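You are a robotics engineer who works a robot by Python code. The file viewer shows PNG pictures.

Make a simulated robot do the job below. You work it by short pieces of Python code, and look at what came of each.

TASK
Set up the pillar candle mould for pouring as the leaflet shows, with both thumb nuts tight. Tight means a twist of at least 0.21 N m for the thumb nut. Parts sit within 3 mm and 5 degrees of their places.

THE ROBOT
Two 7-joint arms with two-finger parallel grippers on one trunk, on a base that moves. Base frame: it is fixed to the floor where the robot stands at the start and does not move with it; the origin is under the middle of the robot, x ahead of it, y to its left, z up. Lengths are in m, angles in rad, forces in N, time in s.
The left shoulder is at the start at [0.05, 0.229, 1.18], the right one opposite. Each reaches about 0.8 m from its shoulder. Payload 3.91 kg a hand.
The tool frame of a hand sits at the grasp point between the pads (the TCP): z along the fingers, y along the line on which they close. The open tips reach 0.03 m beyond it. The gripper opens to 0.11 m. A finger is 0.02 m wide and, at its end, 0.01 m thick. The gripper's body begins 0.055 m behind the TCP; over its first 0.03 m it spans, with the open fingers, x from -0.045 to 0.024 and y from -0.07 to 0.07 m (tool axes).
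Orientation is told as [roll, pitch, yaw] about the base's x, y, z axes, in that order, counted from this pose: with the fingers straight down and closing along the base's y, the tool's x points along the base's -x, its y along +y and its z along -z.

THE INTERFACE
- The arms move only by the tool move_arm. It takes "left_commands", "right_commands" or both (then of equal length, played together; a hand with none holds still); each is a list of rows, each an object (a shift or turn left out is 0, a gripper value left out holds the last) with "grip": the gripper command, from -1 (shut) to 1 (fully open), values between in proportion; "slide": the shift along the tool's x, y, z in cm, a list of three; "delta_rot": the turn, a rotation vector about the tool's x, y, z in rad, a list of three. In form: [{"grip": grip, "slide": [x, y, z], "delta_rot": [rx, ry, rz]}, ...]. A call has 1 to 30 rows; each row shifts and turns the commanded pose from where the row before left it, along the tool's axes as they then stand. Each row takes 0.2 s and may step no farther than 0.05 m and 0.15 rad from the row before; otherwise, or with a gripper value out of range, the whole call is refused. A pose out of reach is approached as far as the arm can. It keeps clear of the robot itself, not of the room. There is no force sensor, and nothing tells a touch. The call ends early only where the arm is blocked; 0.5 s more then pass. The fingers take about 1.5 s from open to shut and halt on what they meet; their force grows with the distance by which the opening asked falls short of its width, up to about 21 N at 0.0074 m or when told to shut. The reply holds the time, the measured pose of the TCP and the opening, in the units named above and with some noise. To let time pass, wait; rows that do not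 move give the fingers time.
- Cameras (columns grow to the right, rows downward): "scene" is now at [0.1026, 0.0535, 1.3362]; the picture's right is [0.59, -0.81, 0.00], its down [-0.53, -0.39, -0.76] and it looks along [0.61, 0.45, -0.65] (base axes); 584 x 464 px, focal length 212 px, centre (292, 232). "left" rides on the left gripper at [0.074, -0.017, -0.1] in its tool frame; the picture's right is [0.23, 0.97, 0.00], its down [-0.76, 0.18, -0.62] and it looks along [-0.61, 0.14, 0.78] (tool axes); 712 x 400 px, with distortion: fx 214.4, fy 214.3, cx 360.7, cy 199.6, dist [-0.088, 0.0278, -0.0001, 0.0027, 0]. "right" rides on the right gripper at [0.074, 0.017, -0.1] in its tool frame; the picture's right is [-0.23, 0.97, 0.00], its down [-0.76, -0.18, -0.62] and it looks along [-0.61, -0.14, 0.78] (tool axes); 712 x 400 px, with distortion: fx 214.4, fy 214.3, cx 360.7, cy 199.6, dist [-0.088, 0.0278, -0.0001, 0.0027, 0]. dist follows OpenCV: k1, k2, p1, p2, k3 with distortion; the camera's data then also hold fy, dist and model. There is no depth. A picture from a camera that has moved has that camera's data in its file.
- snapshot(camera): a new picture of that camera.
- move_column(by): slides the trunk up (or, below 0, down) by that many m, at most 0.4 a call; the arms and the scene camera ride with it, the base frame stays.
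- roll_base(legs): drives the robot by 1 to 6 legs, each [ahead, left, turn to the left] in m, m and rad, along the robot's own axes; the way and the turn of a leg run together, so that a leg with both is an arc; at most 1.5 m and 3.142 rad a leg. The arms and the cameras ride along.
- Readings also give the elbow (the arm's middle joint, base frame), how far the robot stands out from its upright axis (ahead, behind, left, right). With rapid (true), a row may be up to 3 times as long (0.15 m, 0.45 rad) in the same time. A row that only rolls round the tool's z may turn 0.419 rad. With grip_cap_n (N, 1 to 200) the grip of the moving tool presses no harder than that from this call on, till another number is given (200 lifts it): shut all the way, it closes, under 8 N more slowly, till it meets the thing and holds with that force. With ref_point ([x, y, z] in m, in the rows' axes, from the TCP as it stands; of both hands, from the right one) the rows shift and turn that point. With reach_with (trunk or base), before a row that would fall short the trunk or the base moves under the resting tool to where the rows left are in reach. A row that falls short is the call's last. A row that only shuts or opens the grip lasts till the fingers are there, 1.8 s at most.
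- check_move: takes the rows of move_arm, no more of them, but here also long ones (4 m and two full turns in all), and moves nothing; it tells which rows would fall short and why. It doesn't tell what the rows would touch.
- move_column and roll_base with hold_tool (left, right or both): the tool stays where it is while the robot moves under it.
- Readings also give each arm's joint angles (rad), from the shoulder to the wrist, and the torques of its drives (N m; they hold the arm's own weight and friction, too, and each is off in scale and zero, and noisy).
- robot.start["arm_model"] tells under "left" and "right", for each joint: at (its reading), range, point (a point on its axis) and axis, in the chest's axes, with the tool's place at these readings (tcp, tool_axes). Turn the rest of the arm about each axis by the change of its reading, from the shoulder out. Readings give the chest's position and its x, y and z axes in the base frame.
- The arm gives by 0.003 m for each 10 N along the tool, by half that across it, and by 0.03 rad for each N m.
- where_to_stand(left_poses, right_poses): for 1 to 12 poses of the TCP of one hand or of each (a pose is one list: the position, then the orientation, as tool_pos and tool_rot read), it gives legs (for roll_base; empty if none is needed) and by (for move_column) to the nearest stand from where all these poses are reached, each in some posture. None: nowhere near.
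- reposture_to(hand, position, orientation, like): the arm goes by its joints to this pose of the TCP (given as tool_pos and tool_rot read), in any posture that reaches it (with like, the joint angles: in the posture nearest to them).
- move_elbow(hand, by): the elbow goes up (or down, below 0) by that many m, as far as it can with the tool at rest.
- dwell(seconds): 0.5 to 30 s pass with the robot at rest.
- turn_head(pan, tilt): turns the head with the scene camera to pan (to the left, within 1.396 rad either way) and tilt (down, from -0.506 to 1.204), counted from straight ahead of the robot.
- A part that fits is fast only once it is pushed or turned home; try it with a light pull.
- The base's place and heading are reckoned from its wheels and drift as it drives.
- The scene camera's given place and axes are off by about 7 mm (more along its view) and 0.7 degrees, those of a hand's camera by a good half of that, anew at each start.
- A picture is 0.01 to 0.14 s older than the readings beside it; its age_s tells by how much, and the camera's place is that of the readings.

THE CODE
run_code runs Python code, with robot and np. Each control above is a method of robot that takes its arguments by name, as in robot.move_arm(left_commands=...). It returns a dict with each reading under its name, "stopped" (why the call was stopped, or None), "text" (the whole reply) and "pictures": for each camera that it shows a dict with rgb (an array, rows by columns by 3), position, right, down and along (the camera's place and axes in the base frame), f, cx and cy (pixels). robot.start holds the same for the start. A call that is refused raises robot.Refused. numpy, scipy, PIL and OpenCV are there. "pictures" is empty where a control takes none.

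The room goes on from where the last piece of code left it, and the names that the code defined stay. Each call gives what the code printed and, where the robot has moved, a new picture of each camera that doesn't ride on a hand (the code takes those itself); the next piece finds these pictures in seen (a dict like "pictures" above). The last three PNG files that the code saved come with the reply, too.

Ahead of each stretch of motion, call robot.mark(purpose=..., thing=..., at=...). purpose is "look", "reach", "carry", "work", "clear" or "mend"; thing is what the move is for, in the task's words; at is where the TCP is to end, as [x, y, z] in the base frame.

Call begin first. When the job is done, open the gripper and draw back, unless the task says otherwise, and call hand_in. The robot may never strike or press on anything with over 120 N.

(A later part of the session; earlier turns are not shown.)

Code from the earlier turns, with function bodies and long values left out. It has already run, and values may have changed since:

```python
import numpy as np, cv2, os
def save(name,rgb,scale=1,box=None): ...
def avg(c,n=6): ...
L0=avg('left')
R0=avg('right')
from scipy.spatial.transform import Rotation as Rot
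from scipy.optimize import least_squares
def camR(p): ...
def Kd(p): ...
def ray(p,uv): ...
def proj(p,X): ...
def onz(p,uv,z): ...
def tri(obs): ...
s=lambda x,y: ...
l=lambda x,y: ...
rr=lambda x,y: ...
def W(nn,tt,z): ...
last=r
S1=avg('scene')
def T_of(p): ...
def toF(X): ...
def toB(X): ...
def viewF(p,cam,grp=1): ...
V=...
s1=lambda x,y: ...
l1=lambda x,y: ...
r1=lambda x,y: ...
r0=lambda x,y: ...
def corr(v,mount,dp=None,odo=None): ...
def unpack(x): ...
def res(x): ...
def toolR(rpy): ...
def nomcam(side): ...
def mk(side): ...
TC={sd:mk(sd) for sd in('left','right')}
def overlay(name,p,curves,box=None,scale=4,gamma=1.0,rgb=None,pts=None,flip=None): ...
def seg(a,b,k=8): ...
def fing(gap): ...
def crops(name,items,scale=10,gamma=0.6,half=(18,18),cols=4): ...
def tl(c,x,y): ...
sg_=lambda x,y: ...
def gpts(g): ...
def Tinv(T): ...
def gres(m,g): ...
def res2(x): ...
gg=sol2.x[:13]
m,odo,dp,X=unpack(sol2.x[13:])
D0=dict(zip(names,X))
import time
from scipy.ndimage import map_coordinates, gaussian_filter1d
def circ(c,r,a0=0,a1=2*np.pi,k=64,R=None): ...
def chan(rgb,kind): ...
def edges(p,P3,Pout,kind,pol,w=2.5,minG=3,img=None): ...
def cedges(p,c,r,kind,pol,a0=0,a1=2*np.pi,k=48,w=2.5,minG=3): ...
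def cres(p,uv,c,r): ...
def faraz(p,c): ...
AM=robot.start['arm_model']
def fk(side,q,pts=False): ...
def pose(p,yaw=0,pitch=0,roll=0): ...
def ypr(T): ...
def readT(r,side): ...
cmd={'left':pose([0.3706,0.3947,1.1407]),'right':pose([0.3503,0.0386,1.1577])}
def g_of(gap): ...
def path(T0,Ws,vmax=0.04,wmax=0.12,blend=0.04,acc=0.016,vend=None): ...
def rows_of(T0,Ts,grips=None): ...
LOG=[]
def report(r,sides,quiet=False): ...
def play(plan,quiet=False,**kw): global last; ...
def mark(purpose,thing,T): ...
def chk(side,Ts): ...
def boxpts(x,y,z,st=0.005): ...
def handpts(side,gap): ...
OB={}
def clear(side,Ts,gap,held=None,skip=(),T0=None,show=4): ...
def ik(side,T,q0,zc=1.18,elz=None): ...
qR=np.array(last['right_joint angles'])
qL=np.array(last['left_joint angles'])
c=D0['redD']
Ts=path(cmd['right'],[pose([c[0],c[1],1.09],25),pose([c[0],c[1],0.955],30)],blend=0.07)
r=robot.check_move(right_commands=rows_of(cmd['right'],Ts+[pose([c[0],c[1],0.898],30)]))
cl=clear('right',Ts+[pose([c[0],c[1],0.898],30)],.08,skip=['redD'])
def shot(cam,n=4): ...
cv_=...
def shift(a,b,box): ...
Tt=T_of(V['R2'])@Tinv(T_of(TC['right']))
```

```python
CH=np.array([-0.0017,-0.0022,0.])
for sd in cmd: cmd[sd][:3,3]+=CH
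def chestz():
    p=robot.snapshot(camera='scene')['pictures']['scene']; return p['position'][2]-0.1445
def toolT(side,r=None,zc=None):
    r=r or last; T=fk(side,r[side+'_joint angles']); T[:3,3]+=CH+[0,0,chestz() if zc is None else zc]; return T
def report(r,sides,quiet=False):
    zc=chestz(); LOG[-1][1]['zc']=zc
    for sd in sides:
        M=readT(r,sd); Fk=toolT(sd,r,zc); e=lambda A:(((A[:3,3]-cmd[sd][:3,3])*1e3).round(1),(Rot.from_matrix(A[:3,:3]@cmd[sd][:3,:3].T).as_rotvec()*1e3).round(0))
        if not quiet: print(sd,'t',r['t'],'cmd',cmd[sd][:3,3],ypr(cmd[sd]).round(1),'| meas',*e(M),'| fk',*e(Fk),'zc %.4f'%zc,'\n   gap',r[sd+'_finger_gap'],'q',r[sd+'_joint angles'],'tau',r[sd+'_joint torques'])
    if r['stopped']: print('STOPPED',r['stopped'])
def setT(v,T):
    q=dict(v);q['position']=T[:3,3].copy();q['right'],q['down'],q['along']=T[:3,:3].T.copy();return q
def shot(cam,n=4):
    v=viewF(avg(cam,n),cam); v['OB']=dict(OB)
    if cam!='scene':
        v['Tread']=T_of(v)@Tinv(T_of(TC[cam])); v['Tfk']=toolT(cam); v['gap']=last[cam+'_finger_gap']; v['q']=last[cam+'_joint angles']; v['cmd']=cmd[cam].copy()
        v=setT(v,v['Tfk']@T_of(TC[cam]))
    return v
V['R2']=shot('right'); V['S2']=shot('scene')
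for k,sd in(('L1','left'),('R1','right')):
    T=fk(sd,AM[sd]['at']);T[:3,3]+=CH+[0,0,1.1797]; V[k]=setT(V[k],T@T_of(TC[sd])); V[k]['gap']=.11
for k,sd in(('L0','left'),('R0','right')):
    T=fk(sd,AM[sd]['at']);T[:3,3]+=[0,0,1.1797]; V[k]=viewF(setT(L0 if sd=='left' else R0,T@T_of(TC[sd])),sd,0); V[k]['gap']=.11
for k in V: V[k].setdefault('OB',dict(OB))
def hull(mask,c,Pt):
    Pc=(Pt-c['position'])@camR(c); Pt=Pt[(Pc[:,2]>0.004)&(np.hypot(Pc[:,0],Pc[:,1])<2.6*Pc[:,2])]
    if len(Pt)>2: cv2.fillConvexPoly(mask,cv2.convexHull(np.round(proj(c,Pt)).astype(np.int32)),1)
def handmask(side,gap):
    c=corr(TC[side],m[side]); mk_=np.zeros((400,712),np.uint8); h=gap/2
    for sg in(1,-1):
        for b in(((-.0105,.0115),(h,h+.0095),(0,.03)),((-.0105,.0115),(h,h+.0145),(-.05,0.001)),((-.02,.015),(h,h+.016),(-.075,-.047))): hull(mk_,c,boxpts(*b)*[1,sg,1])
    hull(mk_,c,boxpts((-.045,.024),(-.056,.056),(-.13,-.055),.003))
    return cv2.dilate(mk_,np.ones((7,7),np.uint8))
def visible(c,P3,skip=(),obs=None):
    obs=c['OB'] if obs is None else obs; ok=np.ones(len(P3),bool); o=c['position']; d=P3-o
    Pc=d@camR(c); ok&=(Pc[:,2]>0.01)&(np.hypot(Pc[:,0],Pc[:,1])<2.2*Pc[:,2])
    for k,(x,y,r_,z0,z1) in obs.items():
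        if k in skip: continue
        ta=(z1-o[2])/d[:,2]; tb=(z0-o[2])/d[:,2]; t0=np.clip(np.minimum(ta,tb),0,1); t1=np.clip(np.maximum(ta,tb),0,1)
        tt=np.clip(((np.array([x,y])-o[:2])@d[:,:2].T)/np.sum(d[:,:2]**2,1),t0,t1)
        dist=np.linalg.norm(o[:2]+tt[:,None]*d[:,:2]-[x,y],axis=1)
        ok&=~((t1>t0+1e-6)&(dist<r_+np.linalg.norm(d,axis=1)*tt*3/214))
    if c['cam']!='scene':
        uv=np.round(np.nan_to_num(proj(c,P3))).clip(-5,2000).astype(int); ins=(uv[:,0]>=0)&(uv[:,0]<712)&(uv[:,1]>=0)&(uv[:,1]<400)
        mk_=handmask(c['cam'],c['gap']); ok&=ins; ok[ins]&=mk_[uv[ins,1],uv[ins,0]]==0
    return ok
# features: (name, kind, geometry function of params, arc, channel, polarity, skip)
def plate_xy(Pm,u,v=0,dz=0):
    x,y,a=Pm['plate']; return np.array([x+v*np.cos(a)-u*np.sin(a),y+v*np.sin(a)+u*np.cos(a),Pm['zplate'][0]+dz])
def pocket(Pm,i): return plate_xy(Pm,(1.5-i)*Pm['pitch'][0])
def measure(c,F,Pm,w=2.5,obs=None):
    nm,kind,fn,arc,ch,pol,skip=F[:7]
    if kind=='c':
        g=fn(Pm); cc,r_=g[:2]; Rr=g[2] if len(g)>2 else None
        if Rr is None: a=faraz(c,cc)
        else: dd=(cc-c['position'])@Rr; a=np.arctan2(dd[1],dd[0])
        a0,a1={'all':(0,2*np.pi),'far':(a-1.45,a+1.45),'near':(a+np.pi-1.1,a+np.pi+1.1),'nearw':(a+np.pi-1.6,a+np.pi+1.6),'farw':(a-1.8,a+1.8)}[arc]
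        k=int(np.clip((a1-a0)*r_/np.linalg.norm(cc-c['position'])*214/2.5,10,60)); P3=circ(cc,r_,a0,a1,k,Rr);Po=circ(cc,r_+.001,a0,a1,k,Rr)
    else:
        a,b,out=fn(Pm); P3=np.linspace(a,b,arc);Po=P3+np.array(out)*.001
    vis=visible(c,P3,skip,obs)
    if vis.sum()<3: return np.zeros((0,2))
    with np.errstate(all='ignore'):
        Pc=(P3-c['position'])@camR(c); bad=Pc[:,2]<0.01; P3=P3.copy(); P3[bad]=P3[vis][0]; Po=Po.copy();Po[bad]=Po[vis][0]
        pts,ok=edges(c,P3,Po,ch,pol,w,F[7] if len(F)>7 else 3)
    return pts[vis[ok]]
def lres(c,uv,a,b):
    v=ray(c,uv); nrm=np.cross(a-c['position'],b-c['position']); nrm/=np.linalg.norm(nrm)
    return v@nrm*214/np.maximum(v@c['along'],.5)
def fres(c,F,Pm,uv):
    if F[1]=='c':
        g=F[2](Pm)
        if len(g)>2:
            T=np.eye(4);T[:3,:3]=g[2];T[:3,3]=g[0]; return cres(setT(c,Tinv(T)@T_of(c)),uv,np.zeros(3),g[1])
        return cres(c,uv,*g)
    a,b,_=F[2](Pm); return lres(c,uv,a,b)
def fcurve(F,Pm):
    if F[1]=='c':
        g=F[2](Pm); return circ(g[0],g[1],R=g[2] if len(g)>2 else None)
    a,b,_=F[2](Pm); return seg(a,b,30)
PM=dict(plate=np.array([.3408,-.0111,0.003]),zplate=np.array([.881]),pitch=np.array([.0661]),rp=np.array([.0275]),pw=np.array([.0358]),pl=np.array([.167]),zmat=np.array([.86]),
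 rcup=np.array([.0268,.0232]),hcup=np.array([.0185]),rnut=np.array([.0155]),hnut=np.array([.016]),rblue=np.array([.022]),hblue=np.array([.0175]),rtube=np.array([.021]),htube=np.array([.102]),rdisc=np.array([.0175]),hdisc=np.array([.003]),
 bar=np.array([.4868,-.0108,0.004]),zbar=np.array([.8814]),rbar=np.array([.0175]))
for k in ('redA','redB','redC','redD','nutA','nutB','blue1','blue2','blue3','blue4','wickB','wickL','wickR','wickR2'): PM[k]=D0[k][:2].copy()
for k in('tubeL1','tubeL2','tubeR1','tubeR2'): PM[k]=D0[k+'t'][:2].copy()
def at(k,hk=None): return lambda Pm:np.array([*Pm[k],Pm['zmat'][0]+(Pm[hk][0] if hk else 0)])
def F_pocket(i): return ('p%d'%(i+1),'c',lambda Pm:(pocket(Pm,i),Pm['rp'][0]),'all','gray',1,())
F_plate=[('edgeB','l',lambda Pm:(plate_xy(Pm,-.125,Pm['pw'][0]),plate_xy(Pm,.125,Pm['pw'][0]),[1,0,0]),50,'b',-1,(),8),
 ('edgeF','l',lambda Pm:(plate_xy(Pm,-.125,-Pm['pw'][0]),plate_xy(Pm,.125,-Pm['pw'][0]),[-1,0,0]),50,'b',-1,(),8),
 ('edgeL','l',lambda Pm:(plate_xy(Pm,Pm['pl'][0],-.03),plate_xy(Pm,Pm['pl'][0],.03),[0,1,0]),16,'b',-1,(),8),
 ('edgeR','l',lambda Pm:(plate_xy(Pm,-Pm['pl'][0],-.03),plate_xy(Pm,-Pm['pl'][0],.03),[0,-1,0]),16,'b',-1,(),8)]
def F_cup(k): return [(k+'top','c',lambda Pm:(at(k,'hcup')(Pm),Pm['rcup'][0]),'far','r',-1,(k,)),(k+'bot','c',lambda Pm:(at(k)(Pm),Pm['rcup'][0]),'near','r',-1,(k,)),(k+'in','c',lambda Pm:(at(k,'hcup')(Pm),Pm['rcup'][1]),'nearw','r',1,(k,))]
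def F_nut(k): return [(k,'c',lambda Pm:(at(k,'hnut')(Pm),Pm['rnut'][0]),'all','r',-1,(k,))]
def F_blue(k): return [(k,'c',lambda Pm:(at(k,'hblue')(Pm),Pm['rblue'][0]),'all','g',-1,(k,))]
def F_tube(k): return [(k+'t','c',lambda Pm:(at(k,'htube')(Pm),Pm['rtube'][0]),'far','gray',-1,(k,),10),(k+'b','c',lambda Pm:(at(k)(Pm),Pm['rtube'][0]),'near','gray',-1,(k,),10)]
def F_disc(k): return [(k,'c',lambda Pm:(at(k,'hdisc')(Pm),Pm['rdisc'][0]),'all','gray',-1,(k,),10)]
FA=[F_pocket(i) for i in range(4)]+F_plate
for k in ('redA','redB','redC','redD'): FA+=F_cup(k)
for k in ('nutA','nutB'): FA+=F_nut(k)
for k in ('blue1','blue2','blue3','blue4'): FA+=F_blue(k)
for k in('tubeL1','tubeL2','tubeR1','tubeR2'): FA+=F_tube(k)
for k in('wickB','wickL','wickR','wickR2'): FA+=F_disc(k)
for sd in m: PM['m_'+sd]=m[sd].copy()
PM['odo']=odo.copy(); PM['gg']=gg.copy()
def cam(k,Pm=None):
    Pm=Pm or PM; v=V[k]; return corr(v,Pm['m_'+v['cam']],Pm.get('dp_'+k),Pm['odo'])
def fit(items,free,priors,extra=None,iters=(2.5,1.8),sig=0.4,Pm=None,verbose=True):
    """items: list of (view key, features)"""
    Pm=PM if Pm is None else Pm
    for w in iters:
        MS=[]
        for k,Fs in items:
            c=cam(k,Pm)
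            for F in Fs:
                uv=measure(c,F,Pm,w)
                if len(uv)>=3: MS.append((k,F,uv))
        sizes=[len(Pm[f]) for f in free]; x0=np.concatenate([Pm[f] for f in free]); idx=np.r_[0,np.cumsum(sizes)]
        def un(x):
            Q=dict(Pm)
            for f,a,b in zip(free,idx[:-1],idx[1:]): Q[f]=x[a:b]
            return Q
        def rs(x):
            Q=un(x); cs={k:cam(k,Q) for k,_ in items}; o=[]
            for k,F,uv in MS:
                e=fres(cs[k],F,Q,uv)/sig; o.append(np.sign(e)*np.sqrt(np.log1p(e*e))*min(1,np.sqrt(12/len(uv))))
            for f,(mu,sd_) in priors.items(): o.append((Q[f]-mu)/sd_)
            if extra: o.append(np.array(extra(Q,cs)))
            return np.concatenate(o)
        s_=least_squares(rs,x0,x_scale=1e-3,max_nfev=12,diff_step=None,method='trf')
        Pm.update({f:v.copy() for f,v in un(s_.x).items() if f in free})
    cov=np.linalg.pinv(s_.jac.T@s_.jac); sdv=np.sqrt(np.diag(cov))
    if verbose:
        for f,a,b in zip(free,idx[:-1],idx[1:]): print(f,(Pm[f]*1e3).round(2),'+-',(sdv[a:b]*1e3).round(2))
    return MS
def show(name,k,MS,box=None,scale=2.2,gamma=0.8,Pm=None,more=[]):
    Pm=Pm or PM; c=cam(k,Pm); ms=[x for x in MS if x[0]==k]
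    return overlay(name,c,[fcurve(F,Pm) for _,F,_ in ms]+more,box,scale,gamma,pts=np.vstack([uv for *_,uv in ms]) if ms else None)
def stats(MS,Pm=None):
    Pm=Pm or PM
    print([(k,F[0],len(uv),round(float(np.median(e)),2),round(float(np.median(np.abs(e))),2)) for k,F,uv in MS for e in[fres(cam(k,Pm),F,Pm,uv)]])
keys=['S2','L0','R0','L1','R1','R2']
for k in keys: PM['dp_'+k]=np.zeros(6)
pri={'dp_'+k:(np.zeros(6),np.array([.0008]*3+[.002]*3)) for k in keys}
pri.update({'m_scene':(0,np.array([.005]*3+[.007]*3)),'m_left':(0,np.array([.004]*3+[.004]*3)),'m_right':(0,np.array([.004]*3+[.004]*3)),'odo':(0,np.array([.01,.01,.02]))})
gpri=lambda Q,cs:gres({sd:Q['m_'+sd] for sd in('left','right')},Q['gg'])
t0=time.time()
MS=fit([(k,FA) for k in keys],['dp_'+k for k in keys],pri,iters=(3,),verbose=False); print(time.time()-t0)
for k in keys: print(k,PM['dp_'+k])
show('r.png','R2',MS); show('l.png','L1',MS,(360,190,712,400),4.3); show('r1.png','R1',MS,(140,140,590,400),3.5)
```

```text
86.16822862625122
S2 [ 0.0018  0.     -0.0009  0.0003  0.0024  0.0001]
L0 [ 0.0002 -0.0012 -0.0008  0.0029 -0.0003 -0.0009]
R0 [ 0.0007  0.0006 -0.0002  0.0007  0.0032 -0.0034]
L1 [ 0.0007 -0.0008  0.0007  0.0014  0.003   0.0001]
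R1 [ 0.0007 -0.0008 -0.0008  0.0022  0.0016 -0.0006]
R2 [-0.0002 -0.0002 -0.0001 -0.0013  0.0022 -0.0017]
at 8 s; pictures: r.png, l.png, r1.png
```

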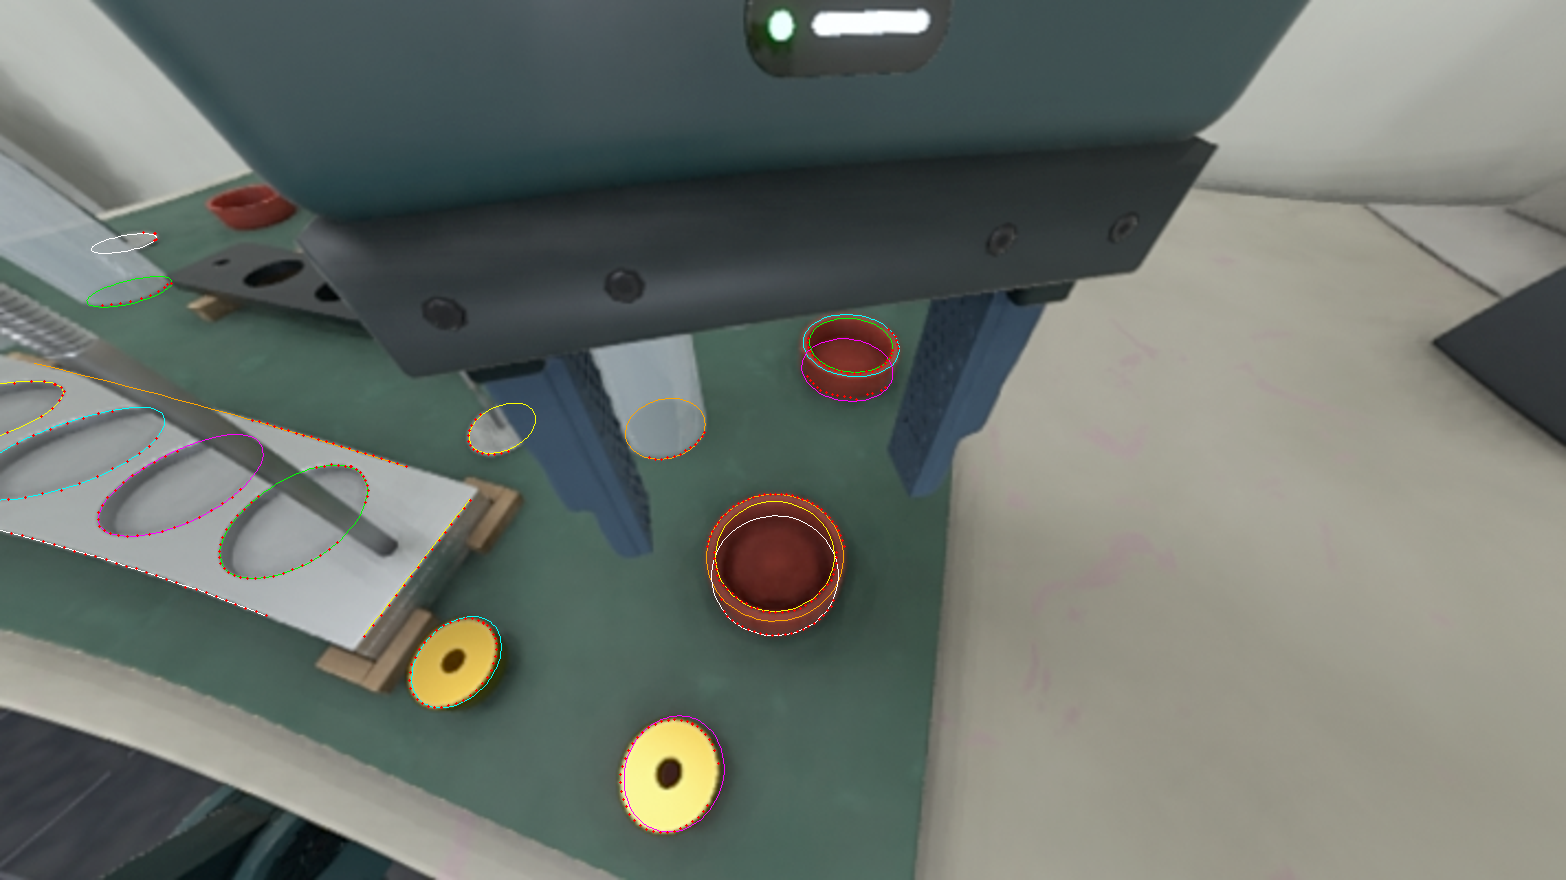

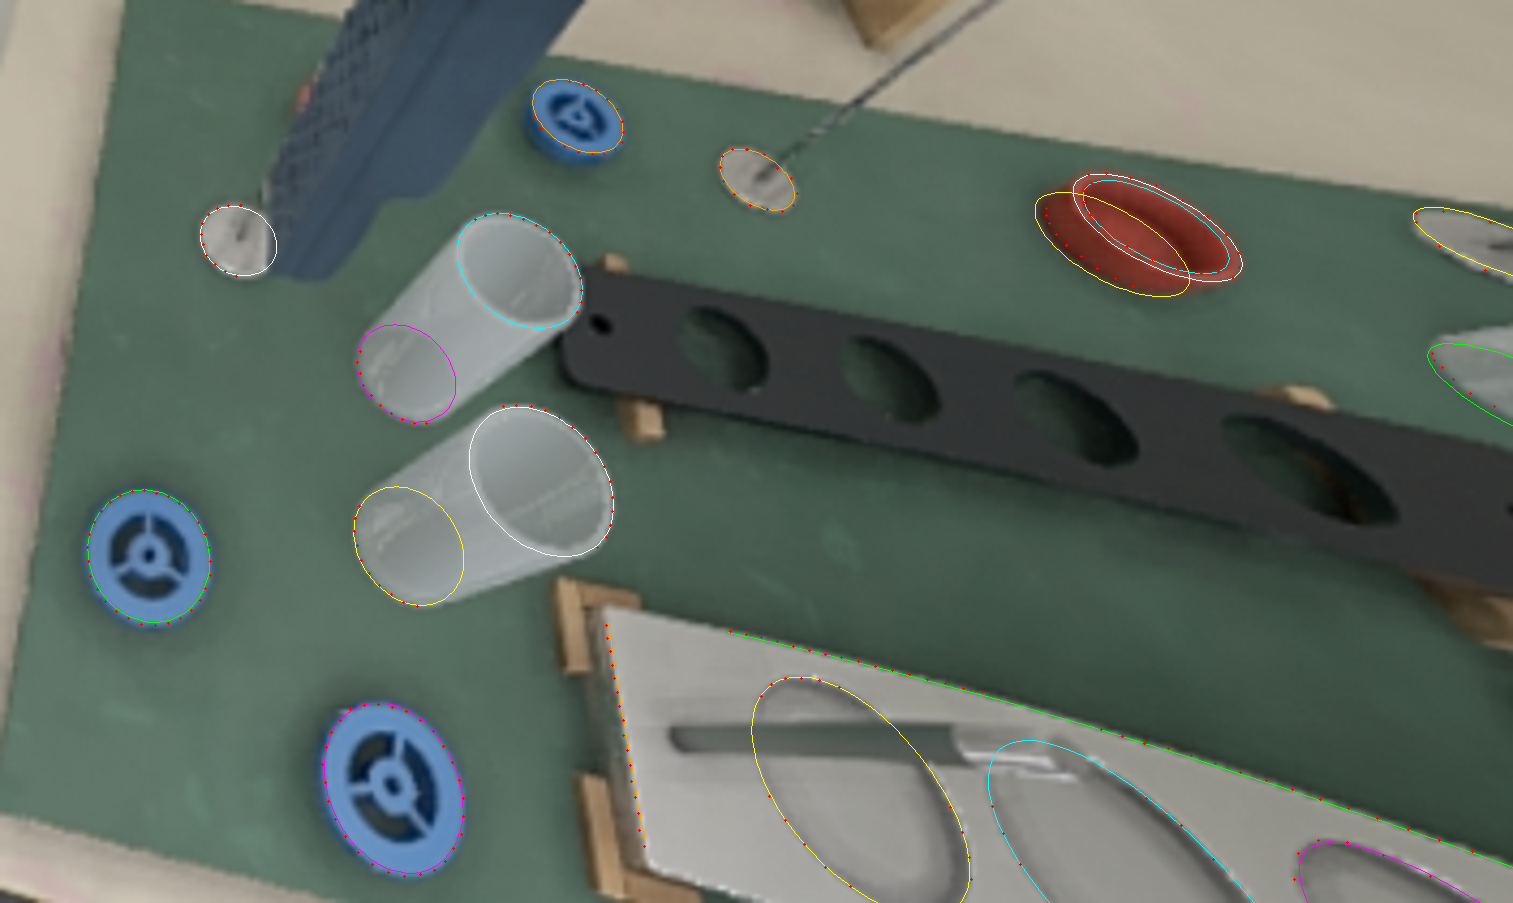

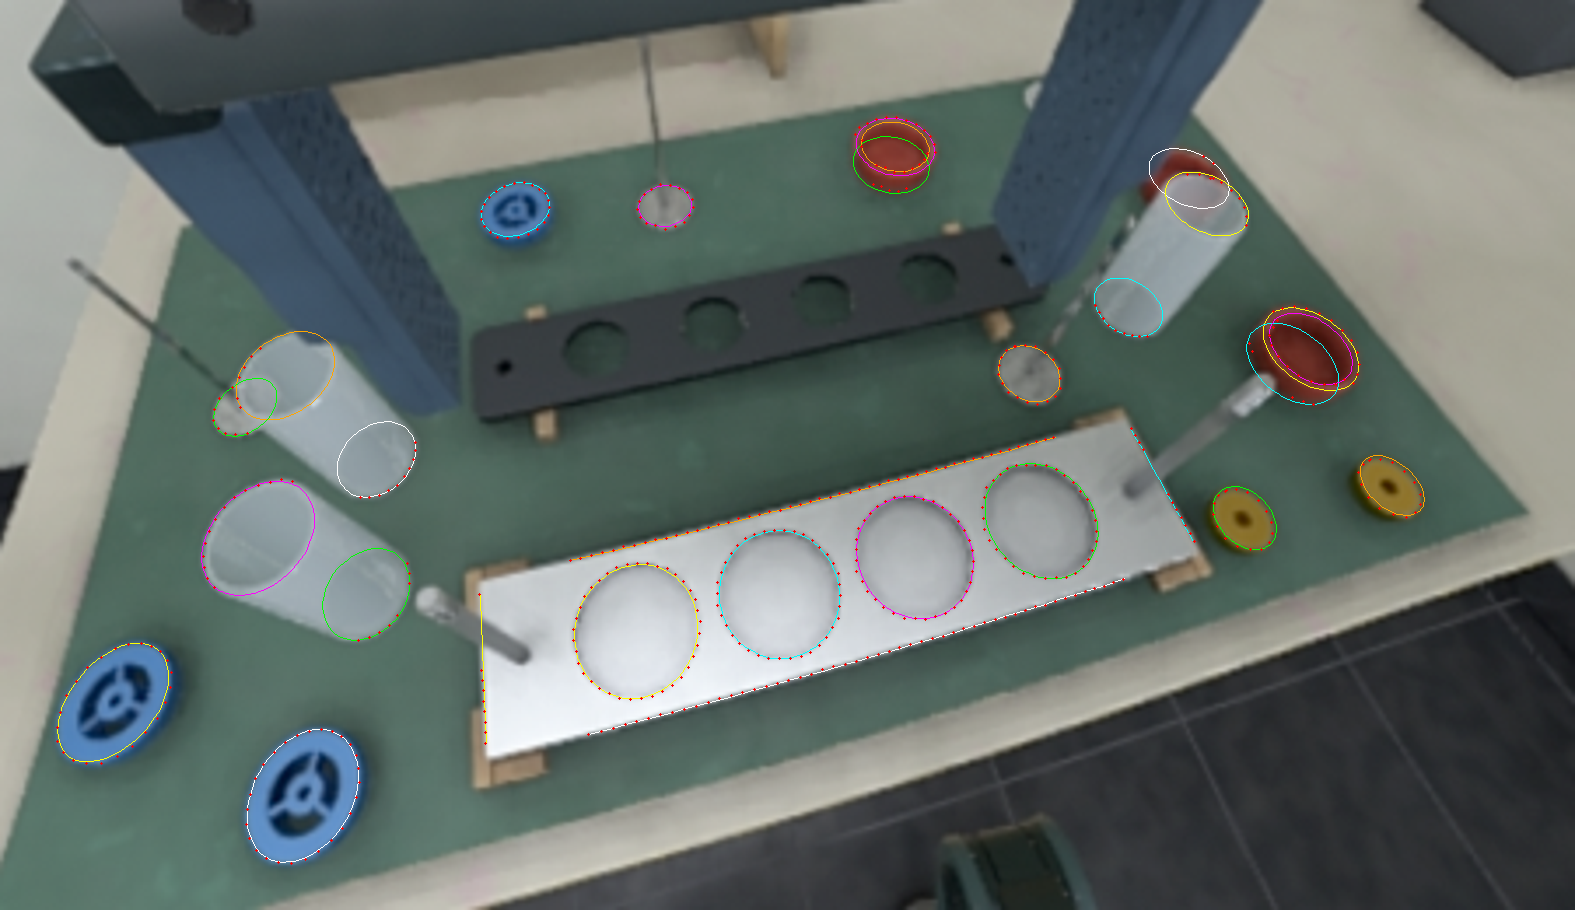

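```python
from scipy.ndimage import spline_filter
def camR(p):
    R=np.array([p['right'],p['down'],p['along']],float).T
    return 1.5*R-0.5*R@R.T@R
_sp={}
def edges(p,P3,Pout,kind,pol,w=2.5,minG=3,img=None):
    key=(id(p['rgb']),kind)
    if key not in _sp: _sp[key]=(spline_filter(chan(p['rgb'],kind),3,mode='mirror'),p['rgb'])
    I=_sp[key][0]
    uv=proj(p,P3); tg=np.gradient(uv,axis=0); nrm=np.c_[tg[:,1],-tg[:,0]]; nrm/=np.linalg.norm(nrm,axis=1)[:,None]+1e-12
    nrm*=np.sign(np.sum(nrm*(proj(p,Pout)-uv),1))[:,None]
    ss=np.arange(-w-1.5,w+1.51,0.05); Q=uv[:,None]+ss[None,:,None]*nrm[:,None]; Q=np.clip(np.nan_to_num(Q),-5,2000)
    prof=map_coordinates(I,[Q[...,1],Q[...,0]],order=3,mode='mirror',prefilter=False)
    G=gaussian_filter1d(prof,8,axis=1,order=1,mode='nearest')*20
    G=np.abs(G) if pol==0 else G*pol
    msk=np.abs(ss)<=w+1e-6; Gm=np.where(msk,G,-1e9); j=Gm.argmax(1); i=np.arange(len(j))
    ok=(Gm[i,j]>minG)&(np.abs(ss[j])<w-0.06)&(uv[:,0]>2)&(uv[:,1]>2)&(uv[:,0]<I.shape[1]-3)&(uv[:,1]<I.shape[0]-3)
    return Q[i,j][ok],ok
_hm={}; _handmask=handmask
def handmask(side,gap):
    k=(side,round(gap,3))
    if k not in _hm:_hm[k]=_handmask(side,gap)
    return _hm[k]
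def normxy(p,uv):
    K,d=Kd(p); x=cv2.undistortPointsIter(np.array(uv,float).reshape(-1,1,2),K,d,None,None,(3,50,1e-9)).reshape(-1,2); return np.c_[x,np.ones(len(x))]
def qres(o,R,F,Q,xn):
    g=F[2](Q)
    if F[1]=='c':
        cc,r_=g[:2]; oo=o-cc
        if len(g)>2: oo=oo@g[2]; R=g[2].T@R
        v=xn@R.T; tt=-oo[2]/v[:,2]; X=oo[:2]+tt[:,None]*v[:,:2]; d=np.hypot(X[:,0],X[:,1]); e=X/d[:,None]
        ev=(e*v[:,:2]).sum(1)/v[:,2]; gr=tt[:,None]*(e@R[:2,:2]-ev[:,None]*R[2,:2])
        return (d-r_)/np.hypot(gr[:,0],gr[:,1])*214
    a,b=g[:2]; nn=np.cross(a-o,b-o)@R
    e=xn@nn/np.hypot(nn[0],nn[1])*214
    if F[1]=='r':  # silhouette of a rod of radius g[3], side g[4]
        pass
    return e
class Trace(dict):
    def __init__(s_,d): super().__init__(d); s_.used=set()
    def __getitem__(s_,k): s_.used.add(k); return super().__getitem__(k)
def camoR(k,Q):
    c=cam(k,Q); return c['position'],np.array([c['right'],c['down'],c['along']]).T
def fit(items,free,priors={},extra=None,iters=(2.5,1.8),sig=0.3,Pm=None,verbose=True,nit=6):
    Pm=PM if Pm is None else Pm
    sizes=[len(Pm[f]) for f in free]; idx=dict(zip(free,np.r_[0,np.cumsum(sizes)])); nP=sum(sizes)
    for w in iters:
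        MS=[];B=[]
        for k,Fs in items:
            c=cam(k,Pm)
            for F in Fs:
                uv=measure(c,F,Pm,w)
                if len(uv)>=3:
                    MS.append((k,F,uv)); tr=Trace(Pm);F[2](tr); B.append((k,F,normxy(c,uv),[f for f in free if f in tr.used]))
        for it in range(nit):
            Hh=np.eye(nP)*1/0.05**2; gv=np.zeros(nP); cs={}
            for k,_ in items:
                dep=[f for f in('m_'+V[k]['cam'],'dp_'+k)+(('odo',) if V[k]['grp']==0 else ()) if f in idx]; al=[]
                for f in dep:
                    for j in range(len(Pm[f])):
                        Q=dict(Pm);Q[f]=Pm[f].copy();Q[f][j]+=1e-6; al.append((idx[f]+j,camoR(k,Q)))
                cs[k]=(camoR(k,Pm),al)
            for k,F,xn,dep in B:
                (o,R),al=cs[k]; e=qres(o,R,F,Pm,xn); cols=[];J=[]
                for j,(o2,R2) in al: cols.append(j);J.append(qres(o2,R2,F,Pm,xn)-e)
                for f in dep:
                    for j in range(len(Pm[f])):
                        Q=dict(Pm);Q[f]=Pm[f].copy();Q[f][j]+=1e-6; cols.append(idx[f]+j);J.append(qres(o,R,F,Q,xn)-e)
                if not cols: continue
                J=np.array(J).T*1e6; sc=sig*(3 if it<2 else 1.5); wt=1/(1+(e/sc)**2)/sig**2*min(1,8/len(e))
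                Hh[np.ix_(cols,cols)]+=J.T@(J*wt[:,None]); gv[cols]+=J.T@(wt*e)
            for f,(mu,sd_) in priors.items():
                if f in idx:
                    ii=np.arange(len(Pm[f]))+idx[f]; wt=np.ones(len(ii))/np.array(sd_)**2; Hh[ii,ii]+=wt; gv[ii]+=wt*(Pm[f]-mu)
            for ex in (extra or []):
                tr=Trace(Pm); e=np.array(ex(tr)); cols=[];J=[]
                for f in free:
                    if f in tr.used:
                        for j in range(len(Pm[f])):
                            Q=dict(Pm);Q[f]=Pm[f].copy();Q[f][j]+=1e-6; cols.append(idx[f]+j);J.append(np.array(ex(Q))-e)
                if cols: J=np.array(J).T*1e6; Hh[np.ix_(cols,cols)]+=J.T@J; gv[cols]+=J.T@e
            dx=-np.linalg.solve(Hh,gv)
            for f in free: Pm[f]=Pm[f]+dx[idx[f]:idx[f]+len(Pm[f])]
    sdv=np.sqrt(np.diag(np.linalg.inv(Hh)))
    if verbose:
        for f in free: print(f,(Pm[f]*1e3).round(2),'+-',(sdv[idx[f]:idx[f]+len(Pm[f])]*1e3).round(2))
    return MS
def stats(MS,Pm=None):
    Pm=Pm or PM
    print([(k,F[0],len(uv),round(float(np.median(e)),2),round(float(np.median(np.abs(e))),2)) for k,F,uv in MS for e in[qres(*camoR(k,Pm),F,Pm,normxy(V[k],uv))]])
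def F_cup(k): return [(k+'top','c',lambda Pm:(at(k,'hcup')(Pm),Pm['rcup'][0]),'far','red',-1,(k,)),(k+'bot','c',lambda Pm:(at(k)(Pm),Pm['rcup'][2]),'near','red',-1,(k,)),(k+'in','c',lambda Pm:(at(k,'hcup')(Pm),Pm['rcup'][1]),'nearw','gray',1,(k,))]
PM['rcup']=np.array([.0268,.0232,.0265])
FA=[F_pocket(i) for i in range(4)]+F_plate
for k in ('redA','redB','redC','redD'): FA+=F_cup(k)
for k in ('nutA','nutB'): FA+=F_nut(k)
for k in ('blue1','blue2','blue3','blue4'): FA+=F_blue(k)
for k in('tubeL1','tubeL2','tubeR1','tubeR2'): FA+=F_tube(k)
for k in('wickB','wickL','wickR','wickR2'): FA+=F_disc(k)
gpri=lambda Q:gres({sd:Q['m_'+sd] for sd in('left','right')},Q['gg'])
OBJ=['redA','redB','redC','redD','nutA','nutB','blue1','blue2','blue3','blue4','wickB','wickL','wickR','wickR2','tubeL1','tubeL2','tubeR1','tubeR2']
DIM=['plate','zplate','pitch','rp','pw','pl','zmat','rcup','hcup','rnut','hnut','rblue','hblue','rtube','htube','rdisc','hdisc']
t0=time.time()
MS=fit([(k,FA) for k in keys],['dp_'+k for k in keys]+['m_scene','m_left','m_right','odo','gg']+DIM+OBJ,pri,extra=[gpri],iters=(2.5,1.8)); print(time.time()-t0)
stats([x for x in MS if x[0]=='R2'])
show('r.png','R2',MS,(0,130,430,400),3.6)
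```

```text
dp_S2 [ 0.03 -0.2   0.02  0.14 -0.01  0.05] +- [0.79 0.79 0.79 1.92 1.92 1.92]
dp_L0 [-0.34 -0.29 -0.19 -0.73 -0.73 -0.11] +- [0.66 0.66 0.45 1.17 1.42 1.59]
dp_R0 [ 0.32  0.27 -0.12  0.3   0.64 -0.33] +- [0.66 0.66 0.53 1.04 1.22 1.55]
dp_L1 [ 0.01  0.    0.66 -0.5   0.81 -0.02] +- [0.63 0.69 0.51 1.16 1.37 1.44]
dp_R1 [ 0.31  0.51 -0.38  0.23  0.38  0.77] +- [0.52 0.56 0.42 1.02 1.28 1.18]
dp_R2 [-0.33 -0.3   0.01 -0.5  -0.89 -0.12] +- [0.63 0.71 0.48 1.02 1.31 1.19]
m_scene [ 7.61 -1.45  0.08  0.08 -1.69  0.7 ] +- [1.14 1.35 1.53 2.26 2.28 2.13]
m_left [-5.12 -2.51 -6.1  -0.42  6.11  2.55] +- [0.24 0.83 1.3  1.48 1.36 1.09]
m_right [ 2.16 -3.2   4.09  2.23  2.05  3.52] +- [0.2  0.82 1.27 1.29 1.18 1.  ]
odo [-2.97 -2.69 -3.21] +- [0.88 0.96 1.75]
gg [  9.17  29.79  55.2   22.54  45.58  24.99 -63.32  22.19  54.31 -73.45  23.8    6.52 -87.05] +- [0.15 1.3  0.35 0.46 0.43 0.24 1.37 0.47 0.51 1.38 0.52 0.12 1.4 ]
plate [341.18 -10.79   5.38] +- [0.73 0.5  1.3 ]
zplate [879.71] +- [1.55]
pitch [65.89] +- [0.11]
rp [27.64] +- [0.06]
pw [36.01] +- [0.08]
pl [167.7] +- [0.26]
zmat [860.86] +- [1.57]
rcup [27.21 23.46 26.33] +- [0.12 0.1  0.13]
hcup [17.01] +- [0.2]
rnut [15.01] +- [0.05]
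hnut [13.92] +- [0.22]
rblue [22.33] +- [0.07]
hblue [15.14] +- [0.25]
rtube [21.76] +- [0.1]
htube [98.49] +- [0.34]
rdisc [18.18] +- [0.09]
hdisc [1.3] +- [0.2]
redA [576.04 240.84] +- [1.02 0.74]
redB [ 593.68 -127.16] +- [0.95 0.67]
redC [ 519.69 -314.42] +- [0.96 0.77]
redD [ 387.97 -310.49] +- [0.83 0.72]
nutA [ 315.14 -212.34] +- [0.77 0.62]
nutB [ 308.43 -299.77] +- [0.8  0.71]
blue1 [308.64 231.78] +- [0.78 0.6 ]
blue2 [360.29 317.57] +- [0.83 0.7 ]
blue3 [598.37 128.56] +- [0.99 0.63]
blue4 [ 622.5  -340.68] +- [1.35 1.13]
wickB [590.46  33.19] +- [0.95 0.61]
wickL [502.98 289.79] +- [0.92 0.73]
wickR [ 421.13 -148.76] +- [0.79 0.59]
wickR2 [ 627.13 -268.39] +- [1.11 1.01]
tubeL1 [388.36 217.23] +- [0.78 0.58]
tubeL2 [456.93 215.29] +- [0.82 0.6 ]
tubeR1 [ 448.18 -231.41] +- [0.84 0.67]
tubeR2 [ 554.41 -230.47] +- [1.   0.82]
6.441075563430786
[('R2', 'p1', 13, -0.23, 0.23), ('R2', 'p2', 16, -0.22, 0.22), ('R2', 'p3', 26, -0.16, 0.18), ('R2', 'p4', 40, 0.0, 0.15), ('R2', 'edgeB', 22, -0.05, 0.13), ('R2', 'edgeF', 26, 0.15, 0.15), ('R2', 'edgeR', 16, -0.04, 0.06), ('R2', 'redCtop', 6, -0.05, 0.05), ('R2', 'redCbot', 17, -0.14, 0.14), ('R2', 'redCin', 22, 0.14, 0.15), ('R2', 'redDtop', 35, -0.0, 0.1), ('R2', 'redDbot', 24, 0.29, 0.29), ('R2', 'redDin', 34, -0.02, 0.45), ('R2', 'nutA', 38, 0.05, 0.09), ('R2', 'nutB', 45, 0.03, 0.12), ('R2', 'tubeL2b', 10, 0.18, 0.18), ('R2', 'tubeR1b', 13, 0.06, 0.22), ('R2', 'wickL', 5, 0.09, 0.2), ('R2', 'wickR', 14, -0.02, 0.22)]
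at 8 s; pictures: r.png
```

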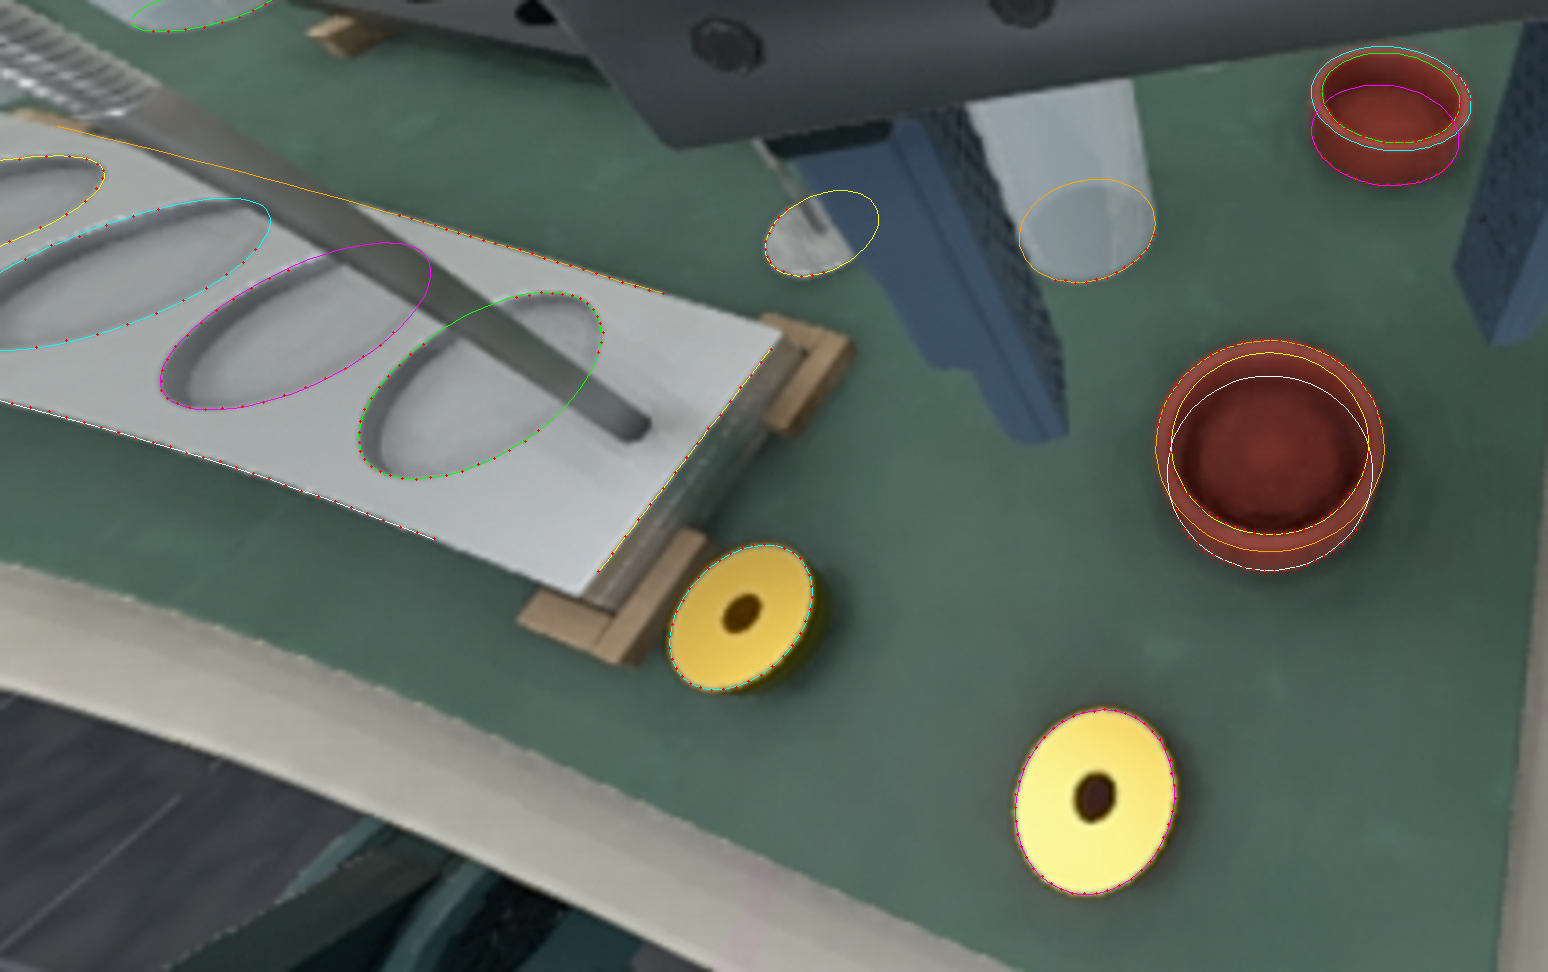

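```python
def updOB():
    for k in OBJ:
        if k in OB: OB[k]=(*PM[k],*OB[k][2:])
updOB()
def grip_row(side,g,**kw): return play({side:([cmd[side].copy()],[g])},**kw)
c=PM['redD']; Tg=pose([c[0],c[1],0.8985],30)
Ts=path(cmd['right'],[Tg],vmax=.025,vend=.006); clear('right',Ts,.078,skip=['redD'])
mark('reach','red cup',Tg)
play({'right':(Ts+[Tg],[None]*len(Ts)+[-1])})
V['R3']=shot('right'); PM['dp_R3']=np.zeros(6)
overlay('r.png',cam('R3'),[fcurve(F,PM) for F in F_cup('redD')],(250,150,450,310),7,0.7)
```

```text
clearance mm [('tubeR1', np.float64(25.7)), ('nutB', np.float64(36.1)), ('nutA', np.float64(56.5)), ('redC', np.float64(76.1))]
right t 10.0 cmd [ 0.388  -0.3105  0.8985] [ 0.  0. 30.] | meas [ 0.2 -0.4  0.4] [-1. -3. -2.] | fk [-0.8 -0.2  0.1] [-0. -2. -1.] zc 1.1782 
   gap 0.0524 q [1.361, 1.208, -1.628, 2.018, -1.752, 1.374, -2.834] tau [7.34, 0.7, 6.94, 2.2, -0.03, -0.04, 0.02]
at 10 s; pictures: scene, r.png
```

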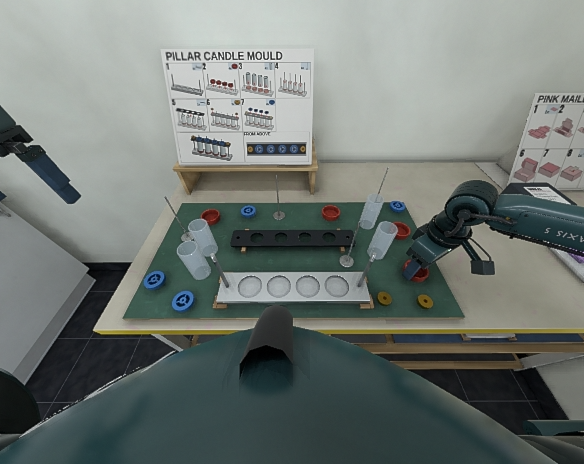

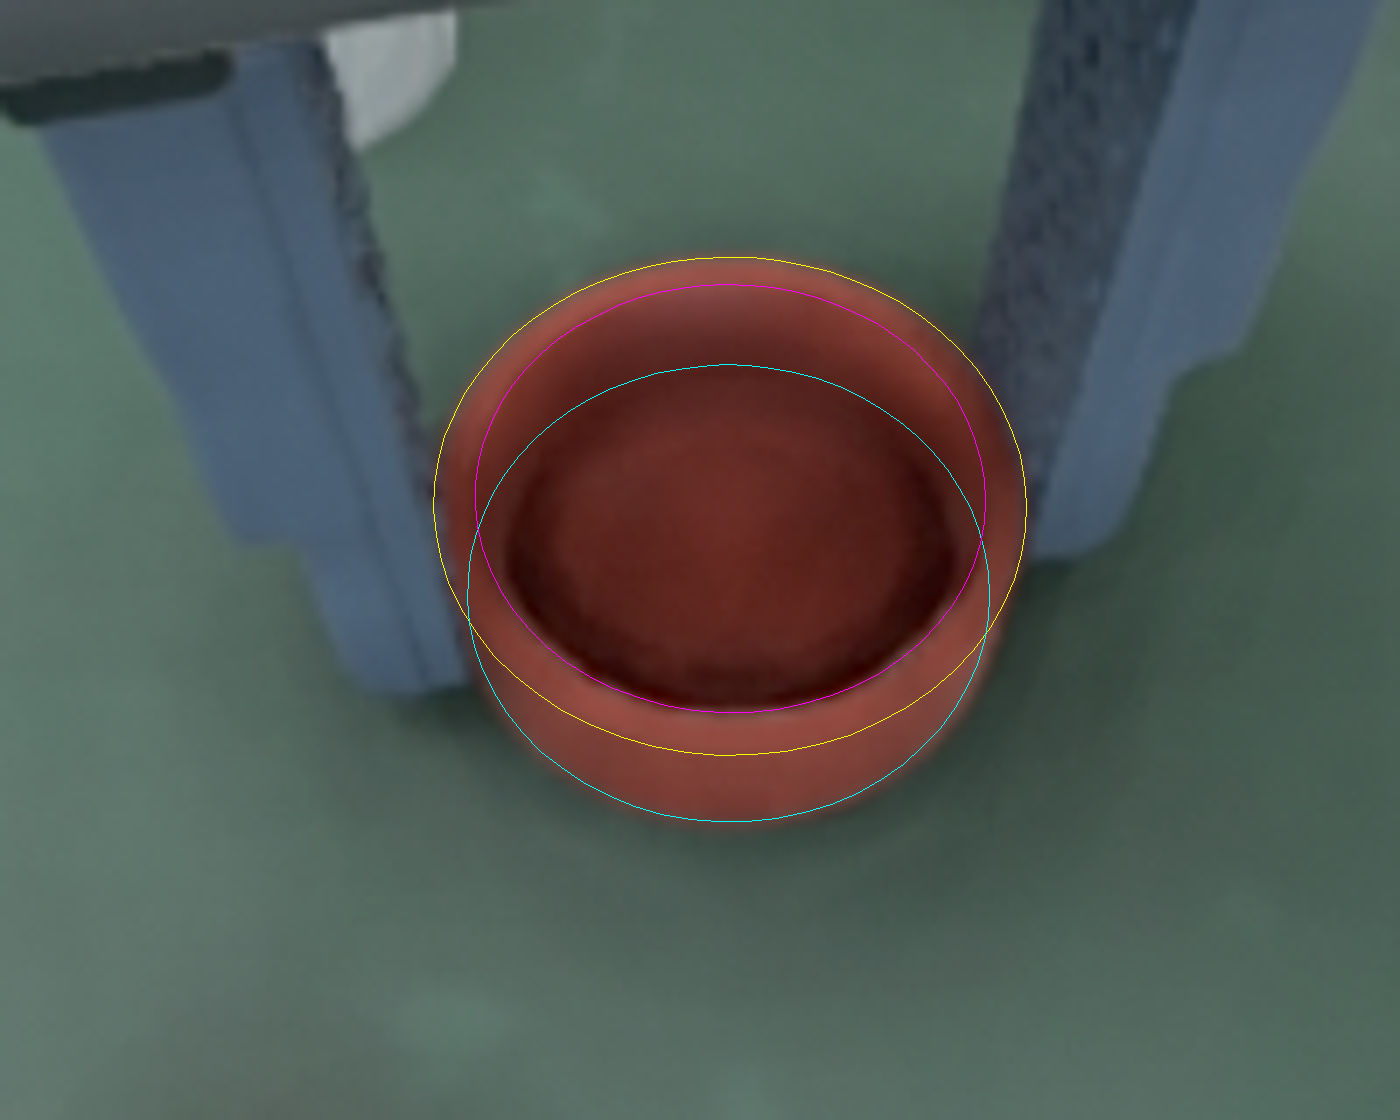

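```python
def cyl(r,z0,z1,k=36): return np.vstack([circ([0,0,z],r,k=k) for z in np.linspace(z0,z1,max(2,int((z1-z0)/.008)+1))])
def reachable(side,Ts):
    Ts=list(Ts)
    if len(Ts)>30: Ts=Ts[::-2][::-1]
    r=robot.check_move(**{side+'_commands':rows_of(cmd[side],Ts)}); ok='short' not in r['text']
    if not ok: print(r['text'])
    return ok
def safe_go(side,Ws,gap,held=None,skip=(),after=[],grips=None,mincl=0.006,**kw):
    Ts=path(cmd[side],Ws,**kw); cl=clear(side,Ts+after,gap,held,skip)
    assert reachable(side,Ts+after) and cl>mincl,'plan rejected'
    gs=None if grips is None else (grips(len(Ts)) if callable(grips) else [grips]*len(Ts))
    return play({side:(Ts,gs)})
del OB['redD']
p=pocket(PM,3); c=cmd['right'][:3,3].copy()
mark('carry','red cup',pose([p[0],p[1],.912]))
safe_go('right',[pose([c[0],c[1],1.075],30),pose([p[0],p[1],1.075],57),pose([p[0],p[1],.93],57)],.053,cyl(.027,.02,.038),after=[pose([p[0],p[1],.911],57)],blend=.05,vend=.008)
V['R4']=shot('right'); PM['dp_R4']=np.zeros(6)
overlay('r.png',cam('R4'),[fcurve(F,PM) for F in [F_pocket(i) for i in range(4)]+F_plate],None,2.2,0.8)
```

```text
clearance mm [('studR', np.float64(15.0)), ('tubeR1', np.float64(25.7)), ('wickR', np.float64(29.9)), ('nutB', np.float64(37.3))]
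right t 13.7 cmd [ 0.3417 -0.1096  0.93  ] [ 0.  0. 57.] | meas [-0.3 -0.8  0.4] [-2. -1.  0.] | fk [-0.2 -1.   0.3] [-4. -4. -1.] zc 1.1755 
   gap 0.0524 q [1.442, 0.667, -1.632, 2.166, -1.738, 1.515, -2.628] tau [9.32, -0.48, 6.67, 2.42, -0.11, -0.07, 0.02]
at 14 s; pictures: scene, r.png
```

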